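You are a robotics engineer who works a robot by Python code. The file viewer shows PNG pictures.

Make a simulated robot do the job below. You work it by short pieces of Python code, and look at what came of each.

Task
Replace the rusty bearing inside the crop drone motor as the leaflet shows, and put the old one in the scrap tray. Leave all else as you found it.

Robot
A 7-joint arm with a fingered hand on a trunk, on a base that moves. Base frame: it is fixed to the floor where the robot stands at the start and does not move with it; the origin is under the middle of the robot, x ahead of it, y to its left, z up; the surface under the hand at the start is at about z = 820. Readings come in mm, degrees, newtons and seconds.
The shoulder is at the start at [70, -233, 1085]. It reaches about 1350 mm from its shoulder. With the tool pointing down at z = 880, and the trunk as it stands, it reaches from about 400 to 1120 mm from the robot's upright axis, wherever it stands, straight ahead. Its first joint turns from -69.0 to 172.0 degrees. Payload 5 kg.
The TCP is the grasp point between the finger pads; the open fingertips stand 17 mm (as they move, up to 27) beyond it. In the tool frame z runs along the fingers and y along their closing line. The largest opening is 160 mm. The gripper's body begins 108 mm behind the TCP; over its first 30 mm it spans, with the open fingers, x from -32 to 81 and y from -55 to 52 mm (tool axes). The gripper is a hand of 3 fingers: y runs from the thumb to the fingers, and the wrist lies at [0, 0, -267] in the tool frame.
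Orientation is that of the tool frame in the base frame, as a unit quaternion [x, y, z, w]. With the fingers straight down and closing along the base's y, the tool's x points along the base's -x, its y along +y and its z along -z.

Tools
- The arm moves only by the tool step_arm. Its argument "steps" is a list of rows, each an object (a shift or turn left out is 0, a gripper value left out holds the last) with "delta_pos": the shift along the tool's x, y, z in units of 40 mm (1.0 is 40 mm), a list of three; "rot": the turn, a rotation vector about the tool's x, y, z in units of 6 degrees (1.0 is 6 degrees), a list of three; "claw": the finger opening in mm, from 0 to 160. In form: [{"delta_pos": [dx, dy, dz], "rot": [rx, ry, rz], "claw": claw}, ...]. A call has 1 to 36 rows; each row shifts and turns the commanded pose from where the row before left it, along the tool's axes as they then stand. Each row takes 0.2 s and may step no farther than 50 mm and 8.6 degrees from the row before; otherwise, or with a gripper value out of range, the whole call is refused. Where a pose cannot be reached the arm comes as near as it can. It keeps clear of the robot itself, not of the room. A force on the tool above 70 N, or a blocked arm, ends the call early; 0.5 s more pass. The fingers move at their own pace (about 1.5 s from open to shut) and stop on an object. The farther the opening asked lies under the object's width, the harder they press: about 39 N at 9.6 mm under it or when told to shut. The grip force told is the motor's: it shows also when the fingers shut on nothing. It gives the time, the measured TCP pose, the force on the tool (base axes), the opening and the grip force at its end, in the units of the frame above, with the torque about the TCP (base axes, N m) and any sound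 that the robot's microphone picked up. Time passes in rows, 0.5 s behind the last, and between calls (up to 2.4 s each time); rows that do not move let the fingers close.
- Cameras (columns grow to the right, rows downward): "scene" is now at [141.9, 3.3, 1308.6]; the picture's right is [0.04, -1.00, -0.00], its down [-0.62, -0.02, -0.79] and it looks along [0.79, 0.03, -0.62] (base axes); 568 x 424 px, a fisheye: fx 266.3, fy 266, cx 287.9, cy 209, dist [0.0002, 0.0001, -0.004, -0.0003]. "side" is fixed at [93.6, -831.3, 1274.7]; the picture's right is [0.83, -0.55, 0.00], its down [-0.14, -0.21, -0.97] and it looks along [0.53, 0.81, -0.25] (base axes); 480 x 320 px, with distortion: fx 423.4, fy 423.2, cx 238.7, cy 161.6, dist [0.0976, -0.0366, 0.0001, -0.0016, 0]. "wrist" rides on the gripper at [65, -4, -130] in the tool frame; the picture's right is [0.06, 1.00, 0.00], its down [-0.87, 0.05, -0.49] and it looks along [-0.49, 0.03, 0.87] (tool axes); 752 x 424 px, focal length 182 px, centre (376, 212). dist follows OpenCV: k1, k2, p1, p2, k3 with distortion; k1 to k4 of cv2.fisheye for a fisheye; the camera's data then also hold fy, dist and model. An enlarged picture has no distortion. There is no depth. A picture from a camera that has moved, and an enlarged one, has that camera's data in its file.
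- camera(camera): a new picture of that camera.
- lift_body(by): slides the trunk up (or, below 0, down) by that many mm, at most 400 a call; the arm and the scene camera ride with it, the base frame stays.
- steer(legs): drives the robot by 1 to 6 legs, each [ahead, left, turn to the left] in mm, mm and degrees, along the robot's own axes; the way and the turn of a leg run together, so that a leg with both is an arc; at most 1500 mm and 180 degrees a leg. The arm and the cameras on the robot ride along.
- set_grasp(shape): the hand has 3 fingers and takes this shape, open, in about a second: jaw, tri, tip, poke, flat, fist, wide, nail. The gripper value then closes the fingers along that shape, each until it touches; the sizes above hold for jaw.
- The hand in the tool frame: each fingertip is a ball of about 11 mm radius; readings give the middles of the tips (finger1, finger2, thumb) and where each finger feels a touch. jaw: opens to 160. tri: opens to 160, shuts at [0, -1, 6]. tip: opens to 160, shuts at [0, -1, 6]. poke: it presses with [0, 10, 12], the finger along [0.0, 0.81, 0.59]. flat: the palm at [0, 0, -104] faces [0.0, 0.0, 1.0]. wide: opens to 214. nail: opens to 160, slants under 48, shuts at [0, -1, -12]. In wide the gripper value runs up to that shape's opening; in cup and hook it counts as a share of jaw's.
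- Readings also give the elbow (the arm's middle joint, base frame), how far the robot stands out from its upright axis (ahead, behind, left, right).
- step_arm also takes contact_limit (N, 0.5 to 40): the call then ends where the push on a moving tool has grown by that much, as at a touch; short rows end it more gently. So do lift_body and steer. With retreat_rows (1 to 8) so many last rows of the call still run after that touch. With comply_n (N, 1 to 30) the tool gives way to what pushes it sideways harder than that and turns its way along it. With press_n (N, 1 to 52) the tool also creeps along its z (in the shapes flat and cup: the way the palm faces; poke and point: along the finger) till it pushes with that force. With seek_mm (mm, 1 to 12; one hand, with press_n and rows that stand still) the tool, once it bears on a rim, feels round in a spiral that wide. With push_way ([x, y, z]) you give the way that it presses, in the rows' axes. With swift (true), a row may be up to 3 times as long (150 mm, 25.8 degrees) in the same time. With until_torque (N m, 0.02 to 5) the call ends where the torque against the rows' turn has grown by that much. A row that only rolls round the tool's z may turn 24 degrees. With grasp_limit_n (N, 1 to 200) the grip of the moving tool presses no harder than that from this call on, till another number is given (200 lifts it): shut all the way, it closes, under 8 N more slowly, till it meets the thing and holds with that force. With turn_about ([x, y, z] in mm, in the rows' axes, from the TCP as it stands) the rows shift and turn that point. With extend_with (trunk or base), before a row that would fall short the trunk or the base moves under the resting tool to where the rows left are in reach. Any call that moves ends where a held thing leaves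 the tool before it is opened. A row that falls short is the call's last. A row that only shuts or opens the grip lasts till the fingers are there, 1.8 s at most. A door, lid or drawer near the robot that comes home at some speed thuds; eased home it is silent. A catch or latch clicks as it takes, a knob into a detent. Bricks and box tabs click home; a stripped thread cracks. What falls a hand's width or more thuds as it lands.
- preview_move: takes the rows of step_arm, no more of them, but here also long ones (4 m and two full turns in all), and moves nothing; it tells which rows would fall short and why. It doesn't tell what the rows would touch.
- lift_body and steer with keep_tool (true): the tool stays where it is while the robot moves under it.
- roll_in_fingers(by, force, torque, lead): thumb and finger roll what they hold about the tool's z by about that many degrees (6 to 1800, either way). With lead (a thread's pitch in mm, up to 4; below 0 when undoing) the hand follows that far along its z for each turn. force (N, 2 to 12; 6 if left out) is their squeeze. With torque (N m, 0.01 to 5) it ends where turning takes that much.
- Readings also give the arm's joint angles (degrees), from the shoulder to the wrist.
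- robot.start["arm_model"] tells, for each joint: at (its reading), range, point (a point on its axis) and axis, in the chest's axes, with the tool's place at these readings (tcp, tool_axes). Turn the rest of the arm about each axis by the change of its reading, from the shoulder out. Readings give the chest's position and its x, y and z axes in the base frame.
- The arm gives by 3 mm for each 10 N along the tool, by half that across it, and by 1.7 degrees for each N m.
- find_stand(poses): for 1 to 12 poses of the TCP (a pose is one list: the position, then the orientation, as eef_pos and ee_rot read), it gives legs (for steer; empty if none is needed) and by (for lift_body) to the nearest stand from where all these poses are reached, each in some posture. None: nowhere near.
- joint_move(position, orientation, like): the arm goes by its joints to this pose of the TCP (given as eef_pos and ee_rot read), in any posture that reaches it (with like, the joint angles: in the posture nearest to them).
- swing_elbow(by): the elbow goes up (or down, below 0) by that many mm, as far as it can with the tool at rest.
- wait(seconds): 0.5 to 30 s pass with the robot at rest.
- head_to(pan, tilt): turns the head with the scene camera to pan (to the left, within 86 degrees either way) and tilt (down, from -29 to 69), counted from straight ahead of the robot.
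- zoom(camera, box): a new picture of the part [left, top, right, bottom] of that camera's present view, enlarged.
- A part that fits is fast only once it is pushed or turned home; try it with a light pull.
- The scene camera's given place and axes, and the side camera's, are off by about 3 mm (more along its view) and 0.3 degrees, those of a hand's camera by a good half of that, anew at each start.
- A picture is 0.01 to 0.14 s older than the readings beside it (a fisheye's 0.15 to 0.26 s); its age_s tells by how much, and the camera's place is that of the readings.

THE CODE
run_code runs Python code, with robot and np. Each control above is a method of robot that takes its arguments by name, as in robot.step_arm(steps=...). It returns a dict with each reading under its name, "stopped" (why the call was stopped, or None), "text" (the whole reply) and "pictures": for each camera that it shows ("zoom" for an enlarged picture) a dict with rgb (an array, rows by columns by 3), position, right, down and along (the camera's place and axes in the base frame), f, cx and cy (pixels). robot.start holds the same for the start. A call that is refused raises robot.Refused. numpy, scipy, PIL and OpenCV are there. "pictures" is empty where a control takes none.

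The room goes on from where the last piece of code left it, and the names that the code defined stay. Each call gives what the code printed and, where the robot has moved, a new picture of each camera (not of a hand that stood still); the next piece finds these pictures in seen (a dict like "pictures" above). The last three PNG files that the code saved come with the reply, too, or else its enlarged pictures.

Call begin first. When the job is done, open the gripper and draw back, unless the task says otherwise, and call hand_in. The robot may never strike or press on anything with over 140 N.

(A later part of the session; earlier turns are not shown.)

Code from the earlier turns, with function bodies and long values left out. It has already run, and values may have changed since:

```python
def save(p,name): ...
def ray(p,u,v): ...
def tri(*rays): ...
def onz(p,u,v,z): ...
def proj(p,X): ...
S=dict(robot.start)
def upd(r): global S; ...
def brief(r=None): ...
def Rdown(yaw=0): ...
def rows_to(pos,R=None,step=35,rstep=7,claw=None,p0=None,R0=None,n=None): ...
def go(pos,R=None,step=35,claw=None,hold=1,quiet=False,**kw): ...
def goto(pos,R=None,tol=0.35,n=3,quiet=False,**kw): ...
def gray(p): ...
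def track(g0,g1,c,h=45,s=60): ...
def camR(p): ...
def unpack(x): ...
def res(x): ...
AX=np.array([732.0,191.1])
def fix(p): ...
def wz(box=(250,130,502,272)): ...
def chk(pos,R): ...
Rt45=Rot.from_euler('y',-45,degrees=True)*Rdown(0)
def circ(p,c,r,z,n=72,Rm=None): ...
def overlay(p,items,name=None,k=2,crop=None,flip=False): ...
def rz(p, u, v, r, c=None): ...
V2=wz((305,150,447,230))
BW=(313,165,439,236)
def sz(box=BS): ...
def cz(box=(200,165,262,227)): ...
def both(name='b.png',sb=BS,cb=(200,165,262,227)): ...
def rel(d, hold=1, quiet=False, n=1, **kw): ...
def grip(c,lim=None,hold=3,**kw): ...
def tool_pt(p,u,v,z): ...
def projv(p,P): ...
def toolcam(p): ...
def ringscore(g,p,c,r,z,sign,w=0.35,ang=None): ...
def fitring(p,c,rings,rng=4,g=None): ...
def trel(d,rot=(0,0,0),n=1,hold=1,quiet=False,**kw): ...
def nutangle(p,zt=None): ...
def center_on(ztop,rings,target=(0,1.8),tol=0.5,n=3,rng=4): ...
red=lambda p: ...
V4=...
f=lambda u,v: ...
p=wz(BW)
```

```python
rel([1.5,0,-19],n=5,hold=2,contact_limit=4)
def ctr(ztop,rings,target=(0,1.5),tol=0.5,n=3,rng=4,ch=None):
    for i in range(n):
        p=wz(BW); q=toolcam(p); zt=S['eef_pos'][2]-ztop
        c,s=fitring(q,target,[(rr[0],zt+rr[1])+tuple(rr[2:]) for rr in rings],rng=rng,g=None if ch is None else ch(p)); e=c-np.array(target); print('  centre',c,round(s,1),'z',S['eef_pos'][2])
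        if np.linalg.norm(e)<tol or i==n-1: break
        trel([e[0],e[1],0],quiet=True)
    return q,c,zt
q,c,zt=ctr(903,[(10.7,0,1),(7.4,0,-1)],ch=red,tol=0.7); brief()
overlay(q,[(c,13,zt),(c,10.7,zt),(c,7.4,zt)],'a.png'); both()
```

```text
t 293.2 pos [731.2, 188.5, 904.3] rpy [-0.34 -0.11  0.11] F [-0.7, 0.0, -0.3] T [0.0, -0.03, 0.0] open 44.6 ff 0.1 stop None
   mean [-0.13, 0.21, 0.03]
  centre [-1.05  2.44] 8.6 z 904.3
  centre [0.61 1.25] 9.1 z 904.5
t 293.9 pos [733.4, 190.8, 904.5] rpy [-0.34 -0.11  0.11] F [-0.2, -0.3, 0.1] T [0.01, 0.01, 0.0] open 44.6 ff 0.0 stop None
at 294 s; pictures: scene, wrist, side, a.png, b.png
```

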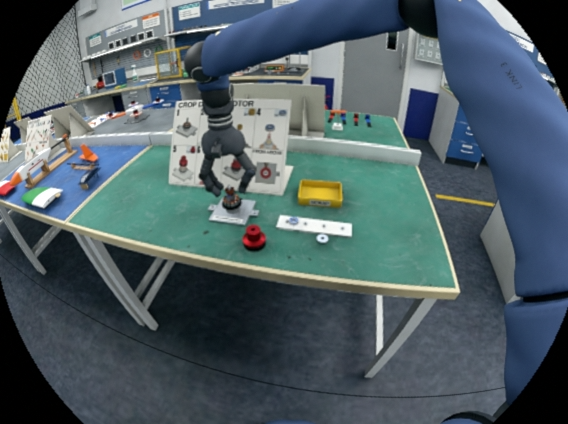

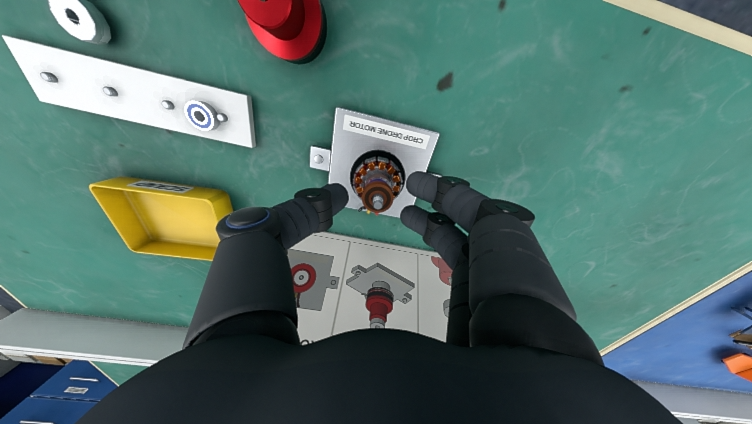

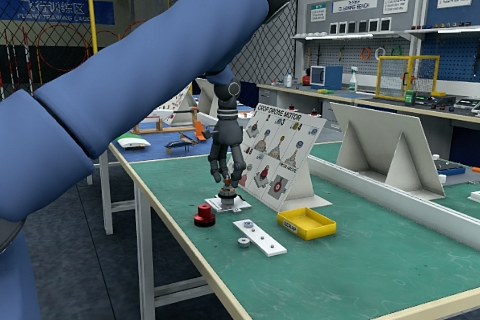

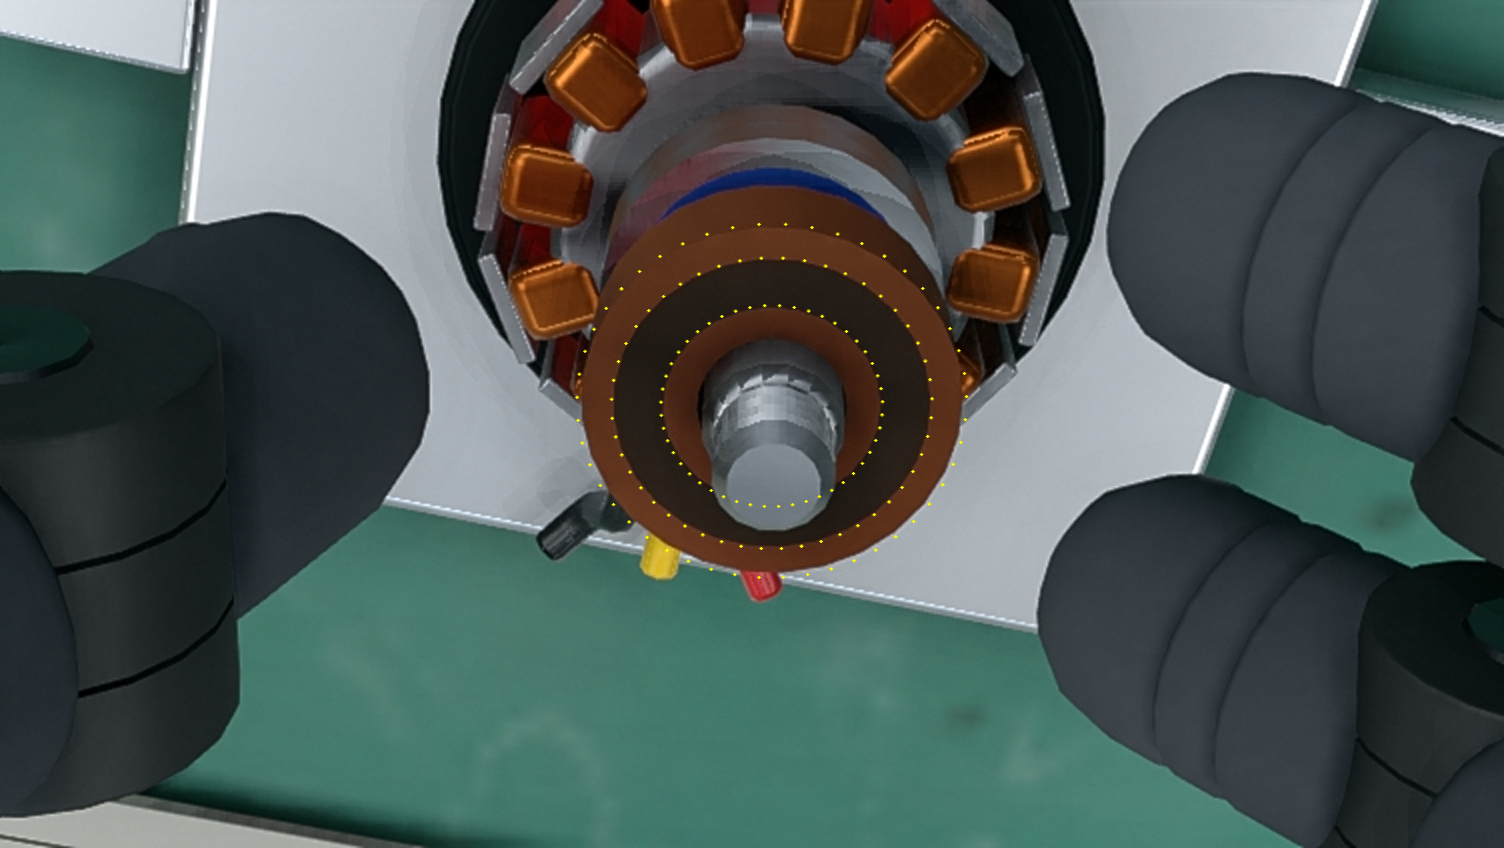

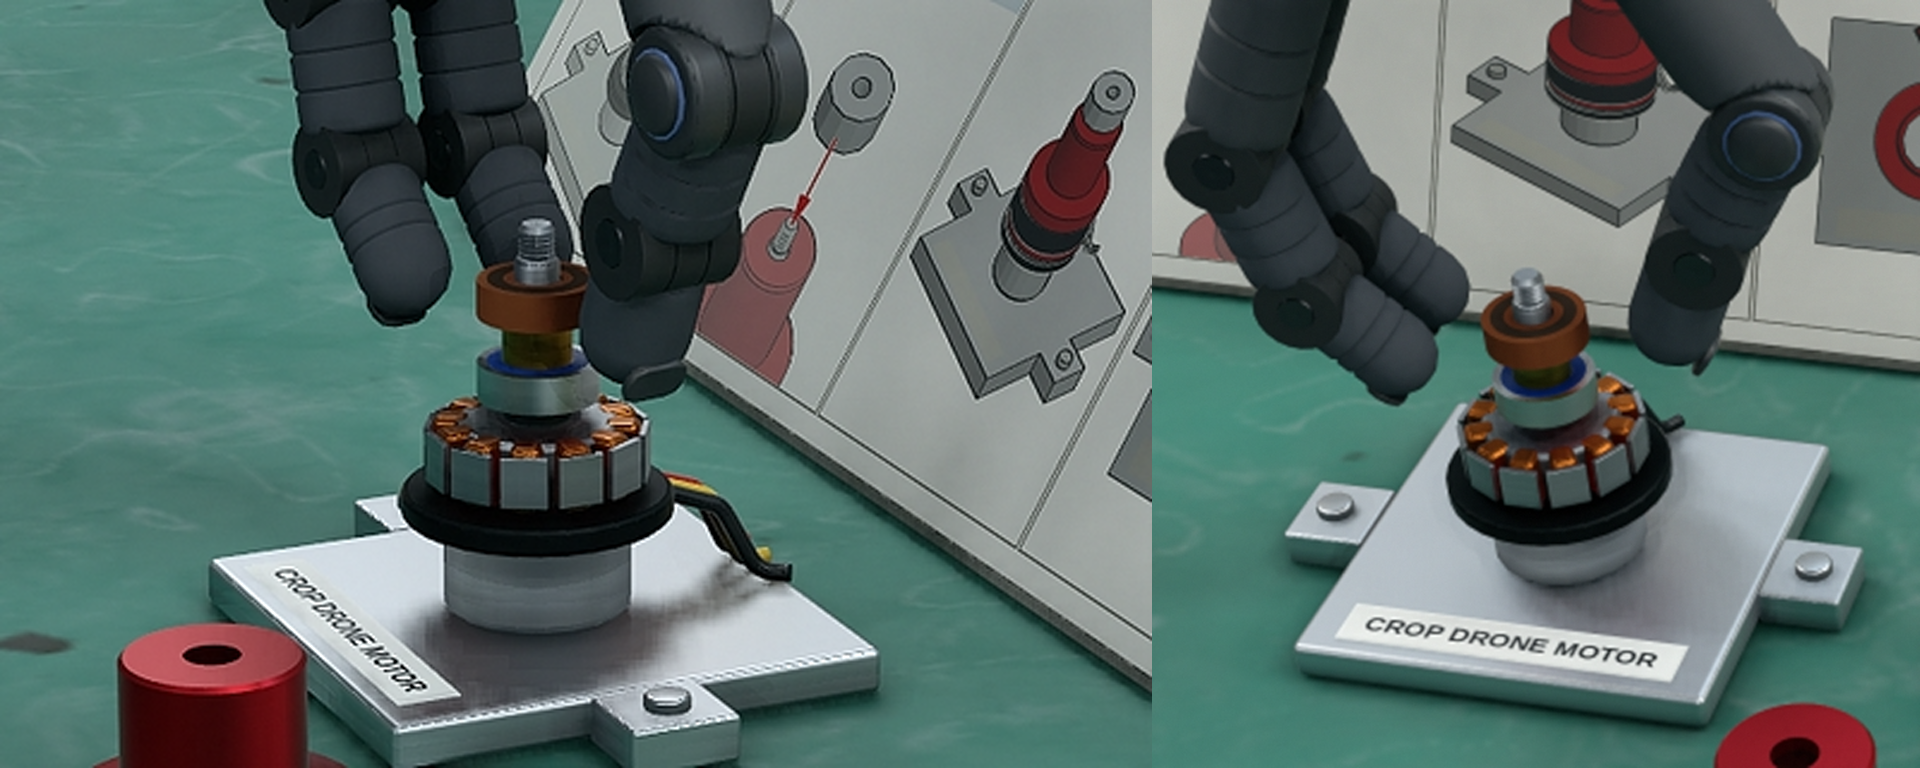

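```python
grip(28,hold=1); grip(0,7,hold=4)
RR=[]
for i in range(4):
    r=rel([0,0,4],n=2,hold=3,contact_limit=6); print('  ',r.get('touch'))
    RR.append((S['eef_pos'],wz(BW),sz(),cz()))
    if r['stopped']: break
save(RR[-1][1],'a.png'); both()
```

```text
t 295.1 pos [733.4, 190.9, 904.4] rpy [-0.34 -0.11  0.11] F [0.4, -0.6, 0.1] T [0.0, 0.0, 0.02] open 28.9 ff 0.0 stop None
   mean [0.17, -0.12, -0.13] [[14.6, 25.0, 5.8], [-15.5, 23.9, 6.3], [0.7, -26.2, 5.6]] []
t 297.1 pos [733.5, 190.7, 904.5] rpy [-0.34 -0.11  0.11] F [0.4, -1.4, -0.5] T [0.02, 0.0, 0.0] open 14.9 ff 5.0 stop None
   mean [0.22, -0.43, 0.1] [[14.7, 18.8, 5.7], [-15.8, 14.8, 6.0], [-0.1, -20.4, 4.8]] [('touch', [[10.2, 11.7, 7.1], [-7.9, 9.3, 6.6], [0.5, -10.8, 5.1]])]
t 298.3 pos [734.1, 190.2, 908.5] rpy [-0.34 -0.23  0.  ] F [2.7, -1.7, -0.3] T [-0.01, -0.01, -0.03] open 16.0 ff 6.8 stop None
   mean [2.47, -1.86, -0.74]
   [[10.2, 11.4, 6.4], [-7.8, 8.5, 6.4], [0.9, -10.9, 5.2]]
t 299.5 pos [733.3, 189.9, 912.1] rpy [-0.34 -0.23  0.11] F [1.8, -1.5, -1.6] T [0.0, -0.03, 0.0] open 16.2 ff 7.2 stop None
   mean [2.28, -1.41, -0.86]
   [[9.8, 11.3, 5.8], [-8.0, 10.0, 5.9], [0.4, -10.8, 5.4]]
t 300.9 pos [732.6, 190.3, 917.2] rpy [-0.34 -0.23  0.11] F [-0.1, -0.4, -1.2] T [0.03, 0.03, 0.02] open 16.1 ff 5.7 stop None
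   mean [0.23, -0.3, -0.09]
   [[10.1, 12.0, 5.2], [-7.9, 10.3, 5.8], [0.7, -10.1, 4.8]]
t 302.1 pos [732.7, 189.6, 920.7] rpy [-0.34  0.    0.23] F [0.0, -1.4, -0.8] T [0.02, 0.0, 0.02] open 16.8 ff 6.6 stop None
   mean [-0.16, 0.22, -0.04]
   [[10.1, 11.6, 6.1], [-7.5, 9.7, 6.6], [0.8, -10.1, 4.4]]
at 302 s; pictures: scene, wrist, side, a.png, b.png
```

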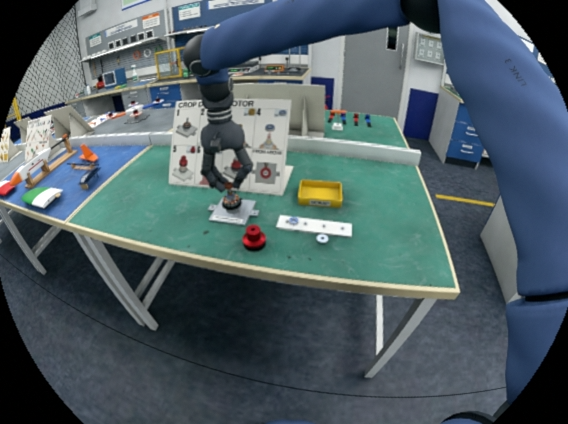

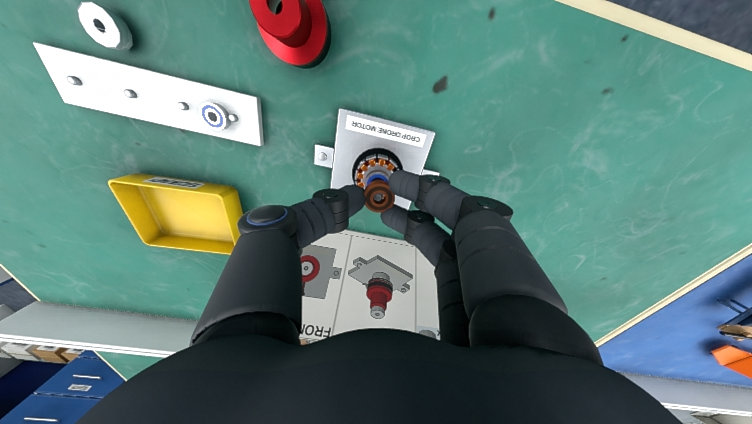

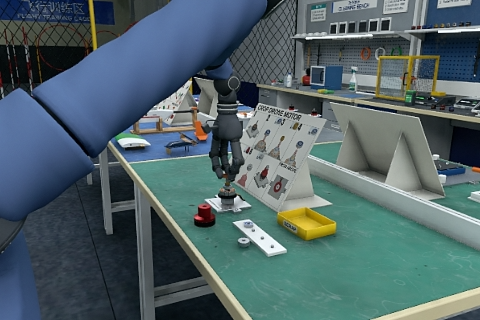

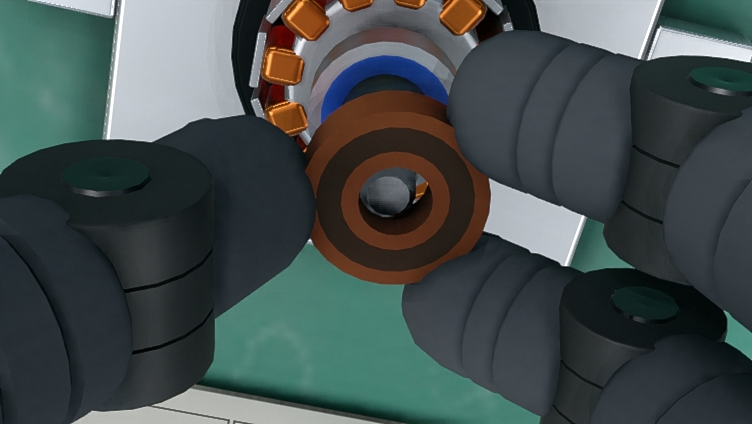

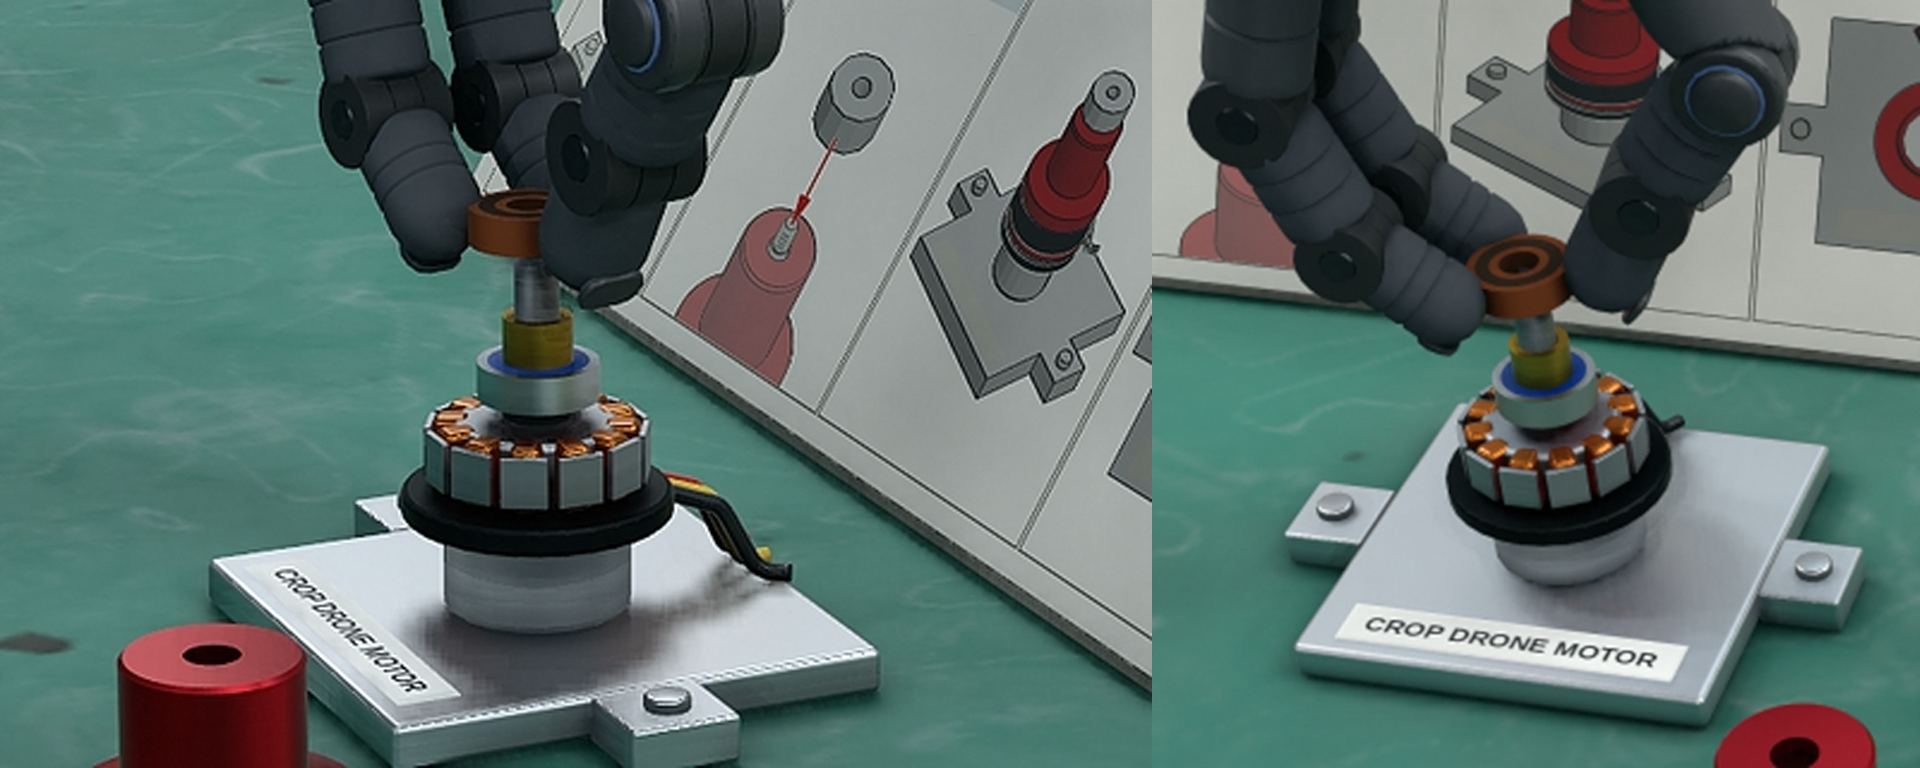

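```python
rel([0,0,30],n=4,hold=1)
go([735,-20,950],Rdown(0),step=20,hold=3)
p=wz((250,130,502,272)); save(p,'a.png'); TV=p
both('b.png',(260,185,350,245),(285,160,355,230))
```

```text
t 303.3 pos [731.7, 189.0, 952.4] rpy [-0.34 -0.11  0.23] F [-0.7, 0.5, 0.1] T [0.0, -0.02, -0.03] open 16.8 ff 6.9 stop None
   mean None
t 306.3 pos [737.5, -19.7, 947.8] rpy [-0.11 -0.23 -0.46] F [0.4, 0.0, 0.5] T [0.02, -0.01, -0.01] open 16.5 ff 6.9 stop None
at 306 s; pictures: scene, wrist, side, a.png, b.png
```

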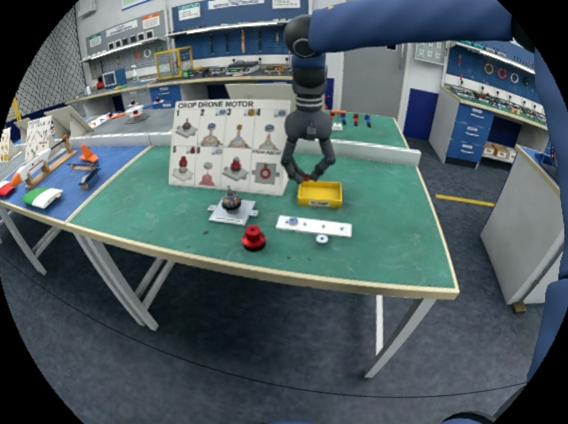

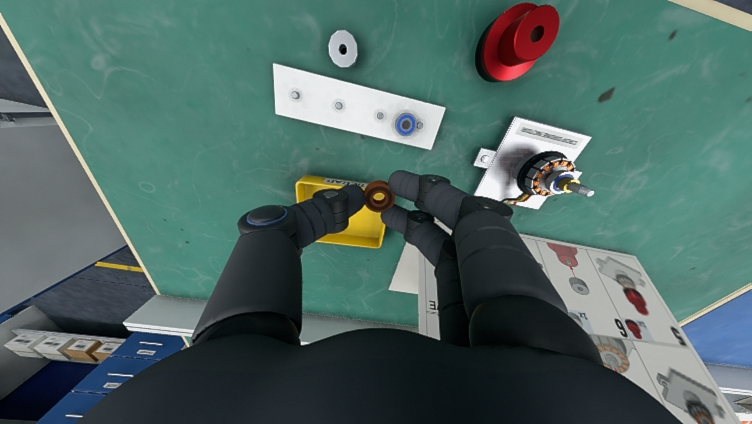

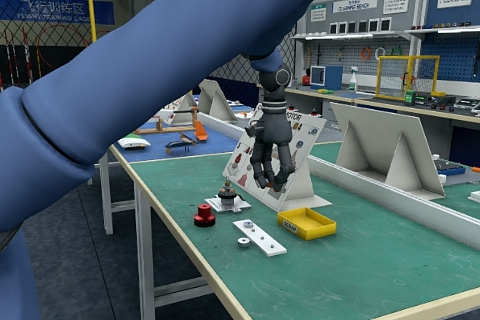

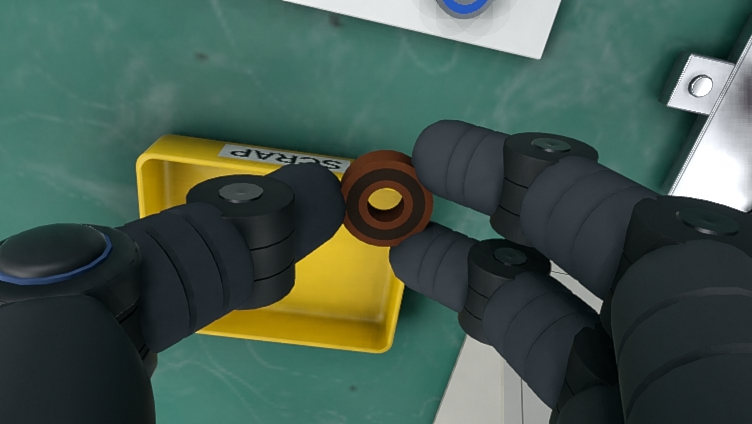

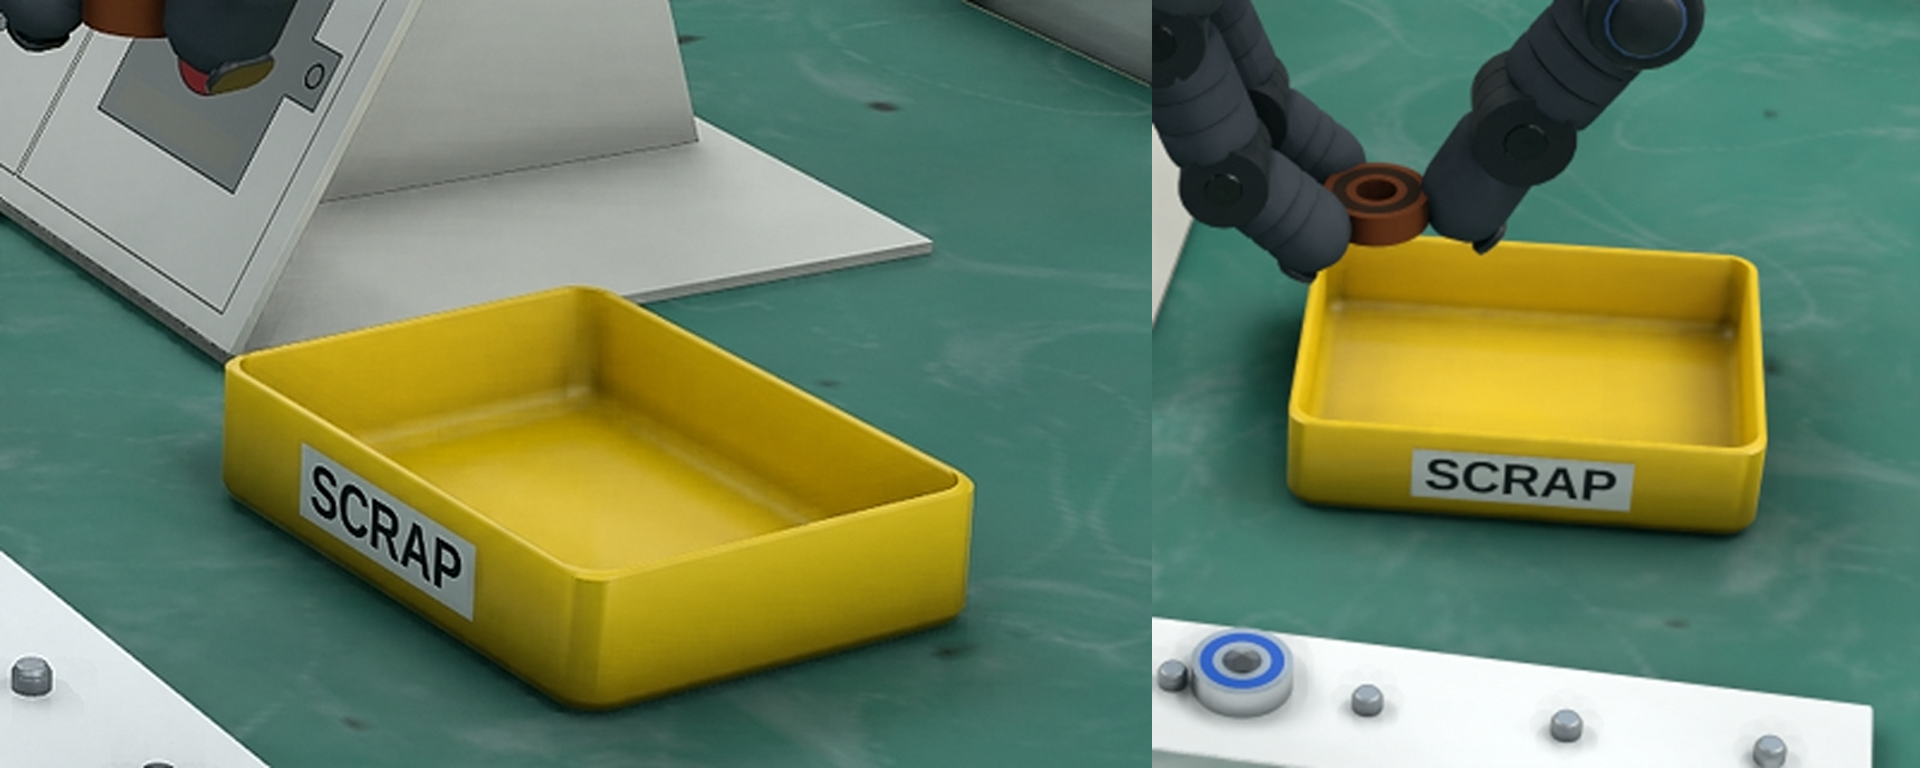

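```python
a=onz(TV,137,153,848); b=onz(TV,388,353,848); TRAY=(a+b)/2; print(a,b,TRAY)
go([TRAY[0],TRAY[1],900],Rdown(-4),step=20,hold=2)
p=wz((250,130,502,272)); overlay(p,[(TRAY[:2],5,824)],'a.png',k=1)
go([TRAY[0],TRAY[1],856],Rdown(-4),step=10,hold=1,contact_limit=2.5)
both('b.png',(260,185,350,245),(285,160,355,230))
```

```text
[ 763.53 -124.4   848.  ] [871.63  -5.65 848.  ] [817.58 -65.02 848.  ]
t 308.1 pos [815.4, -63.4, 899.6] rpy [ 0.34  0.23 -3.44] F [0.4, -0.3, -0.7] T [-0.01, -0.01, 0.0] open 16.5 ff 7.4 stop None
t 310.2 pos [818.6, -66.3, 856.9] rpy [-0.23 -0.11 -4.01] F [-0.3, -0.4, -0.6] T [0.0, 0.01, 0.01] open 15.5 ff 7.0 stop None
at 310 s; pictures: scene, wrist, side, a.png, b.png
```

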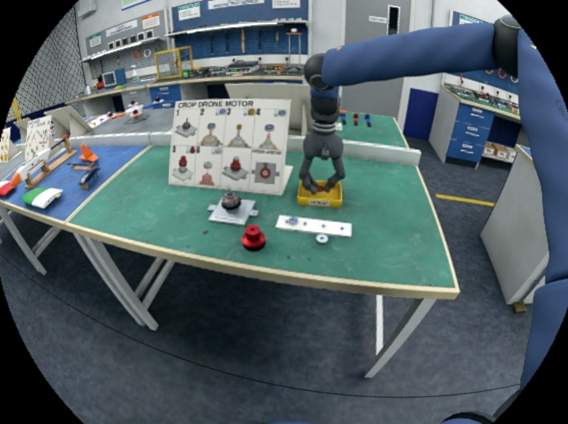

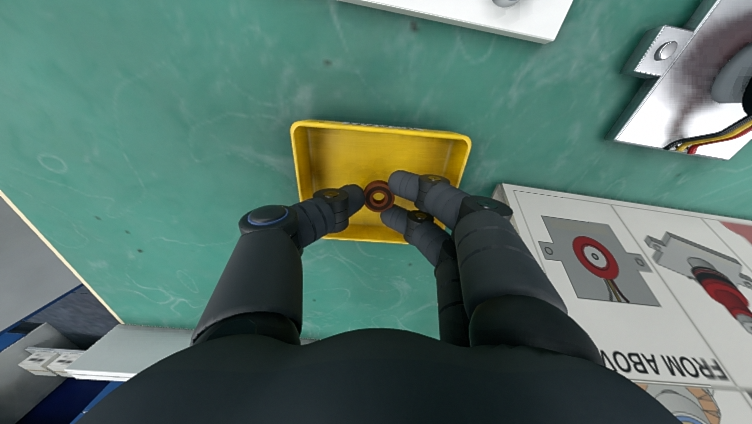

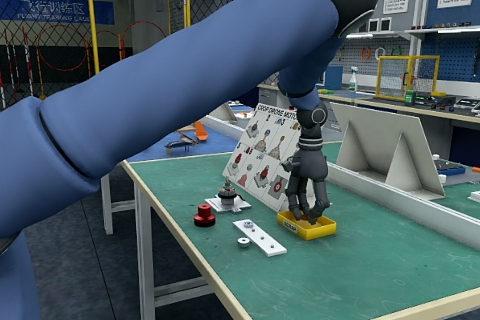

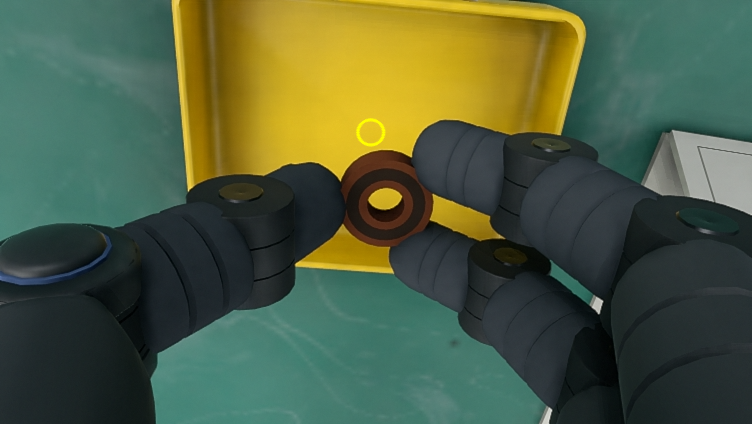

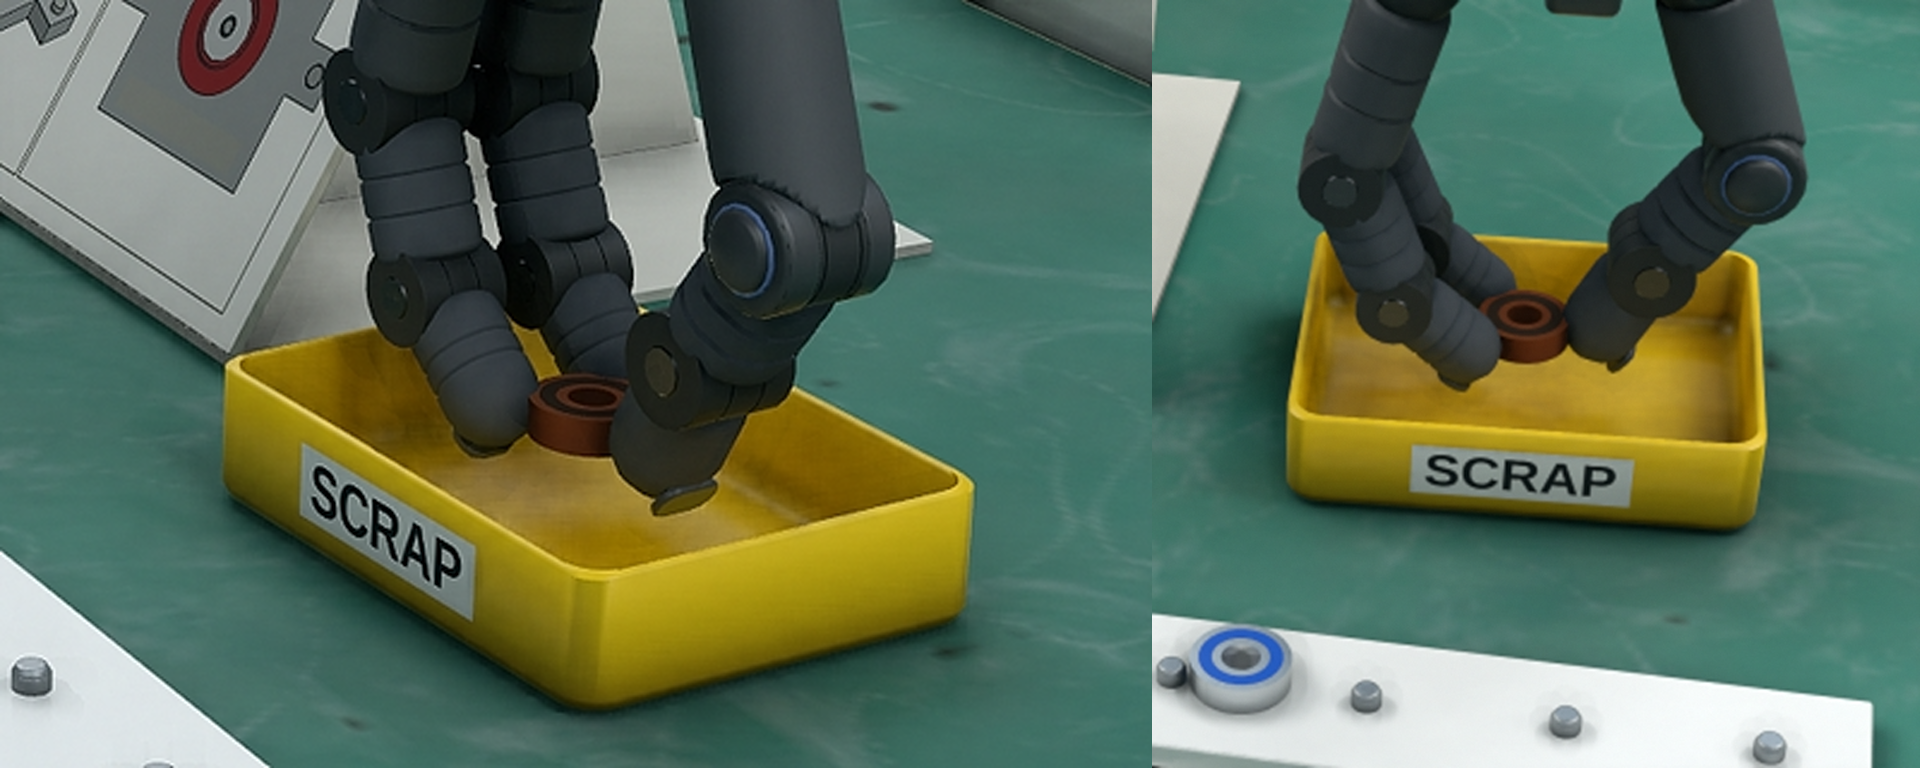

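```python
r=rel([0,0,-18],n=14,contact_limit=1.8); print(r.get('touch'))
rel([0,0,0.8],hold=0)
grip(26,hold=3)
save(wz(BW),'a.png')
rel([0,0,70],n=5,hold=2)
both('b.png',(260,185,350,245),(285,160,355,230))
```

```text
t 313.2 pos [819.3, -65.7, 842.3] rpy [-0.23 -0.11 -4.01] F [-0.1, -0.6, 1.2] T [-0.05, 0.01, 0.0] open 15.5 ff 7.2 stop stopped in row 12: the force on the tool changed by as much as was asked; the commanded pose now lies on the row's line, as far along as the tool got
   mean None
[[10.3, 10.9, 5.9], [-8.0, 9.3, 6.2], [1.2, -12.9, 8.1]]
t 313.6 pos [819.3, -65.6, 842.7] rpy [-0.23 -0.11 -4.01] F [-0.4, -0.2, -0.1] T [-0.03, -0.03, 0.01] open 15.5 ff 6.9 stop None
   mean None
t 315.2 pos [819.8, -65.9, 843.8] rpy [-0.23 -0.11 -4.01] F [0.8, -0.9, 0.0] T [0.02, 0.0, 0.0] open 25.7 ff 0.2 stop None
   mean [-0.08, -0.13, 0.11] [[14.9, 24.1, 5.6], [-14.9, 23.9, 5.4], [-0.5, -25.2, 4.9]] []
t 316.7 pos [819.2, -66.3, 913.7] rpy [-0.11 -0.11 -4.01] F [-0.3, 0.3, 0.4] T [-0.04, 0.03, -0.03] open 25.7 ff 0.1 stop None
   mean [0.19, -0.46, 0.54]
at 317 s; pictures: scene, wrist, side, a.png, b.png
```

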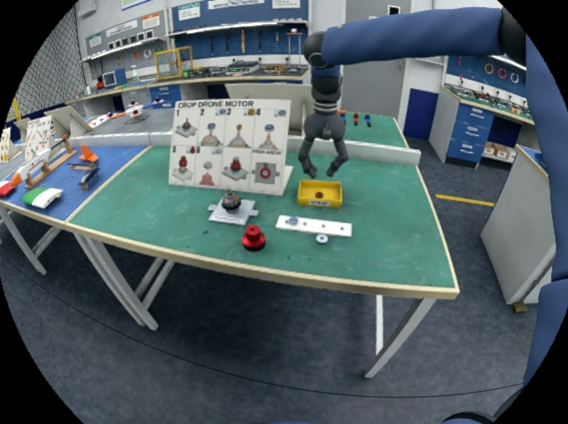

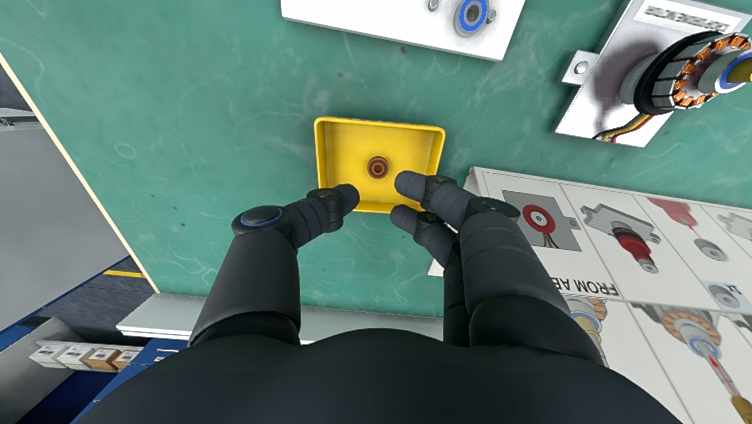

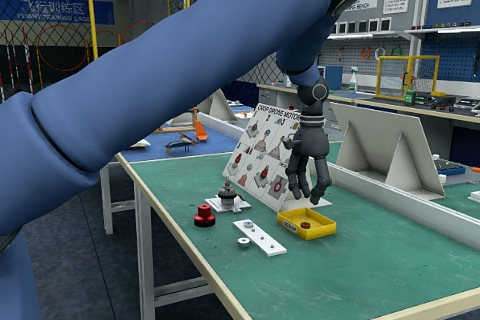

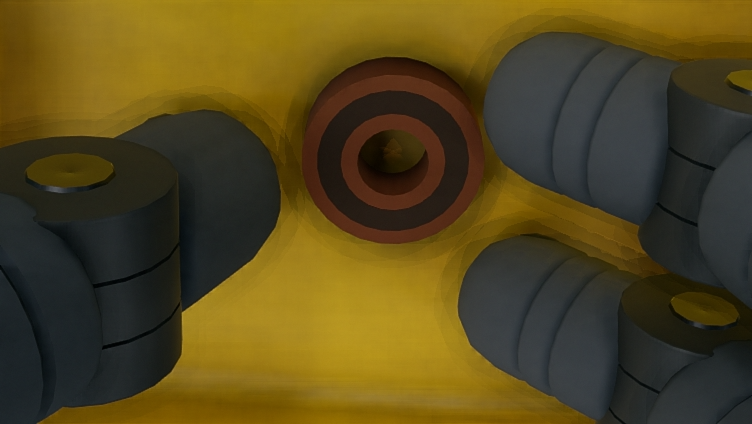

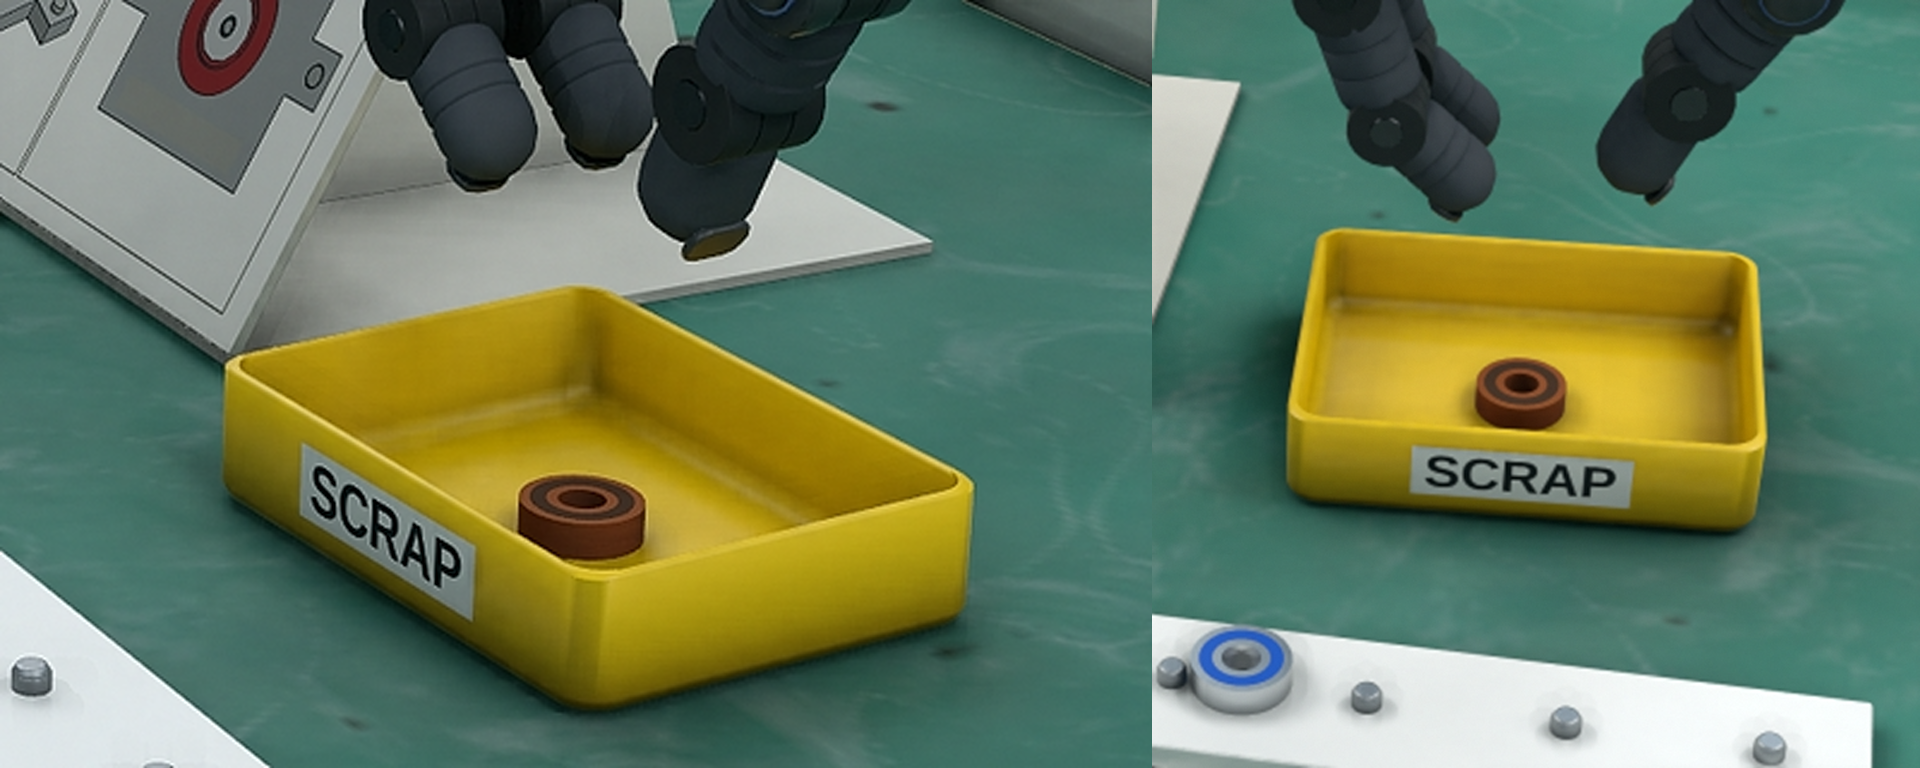

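```python
NEW=np.array([688.0,14.5])
go([688,14,915],Rdown(0),hold=0,quiet=True)
upd(robot.set_grasp(shape='nail'))
if chk([688,14,880],Rdown(100)):
    go([688,14,880],Rdown(100),claw=32,hold=4)
print(S['fingertips'],S['joint angles'])
p=wz((290,130,462,227)); overlay(p,[(NEW,13,837),(NEW,5.2,837)],'a.png')
BS5=(208,185,288,239); CB5=(262,180,324,242)
both('b.png',BS5,CB5)
```

```text
t 323.0 pos [686.4, 13.4, 880.4] rpy [ 0.13  0.13 99.98] F [-0.8, 1.0, 1.1] T [-0.01, 0.02, 0.01] open 32.1 ff 0.1 stop None
[[14.5, 25.7, -11.4], [-14.9, 25.8, -11.7], [0.2, -28.1, -12.9]] [132.1, 13.3, -126.7, 110.5, -52.6, 29.8, -6.1]
at 323 s; pictures: scene, wrist, side, a.png, b.png
```

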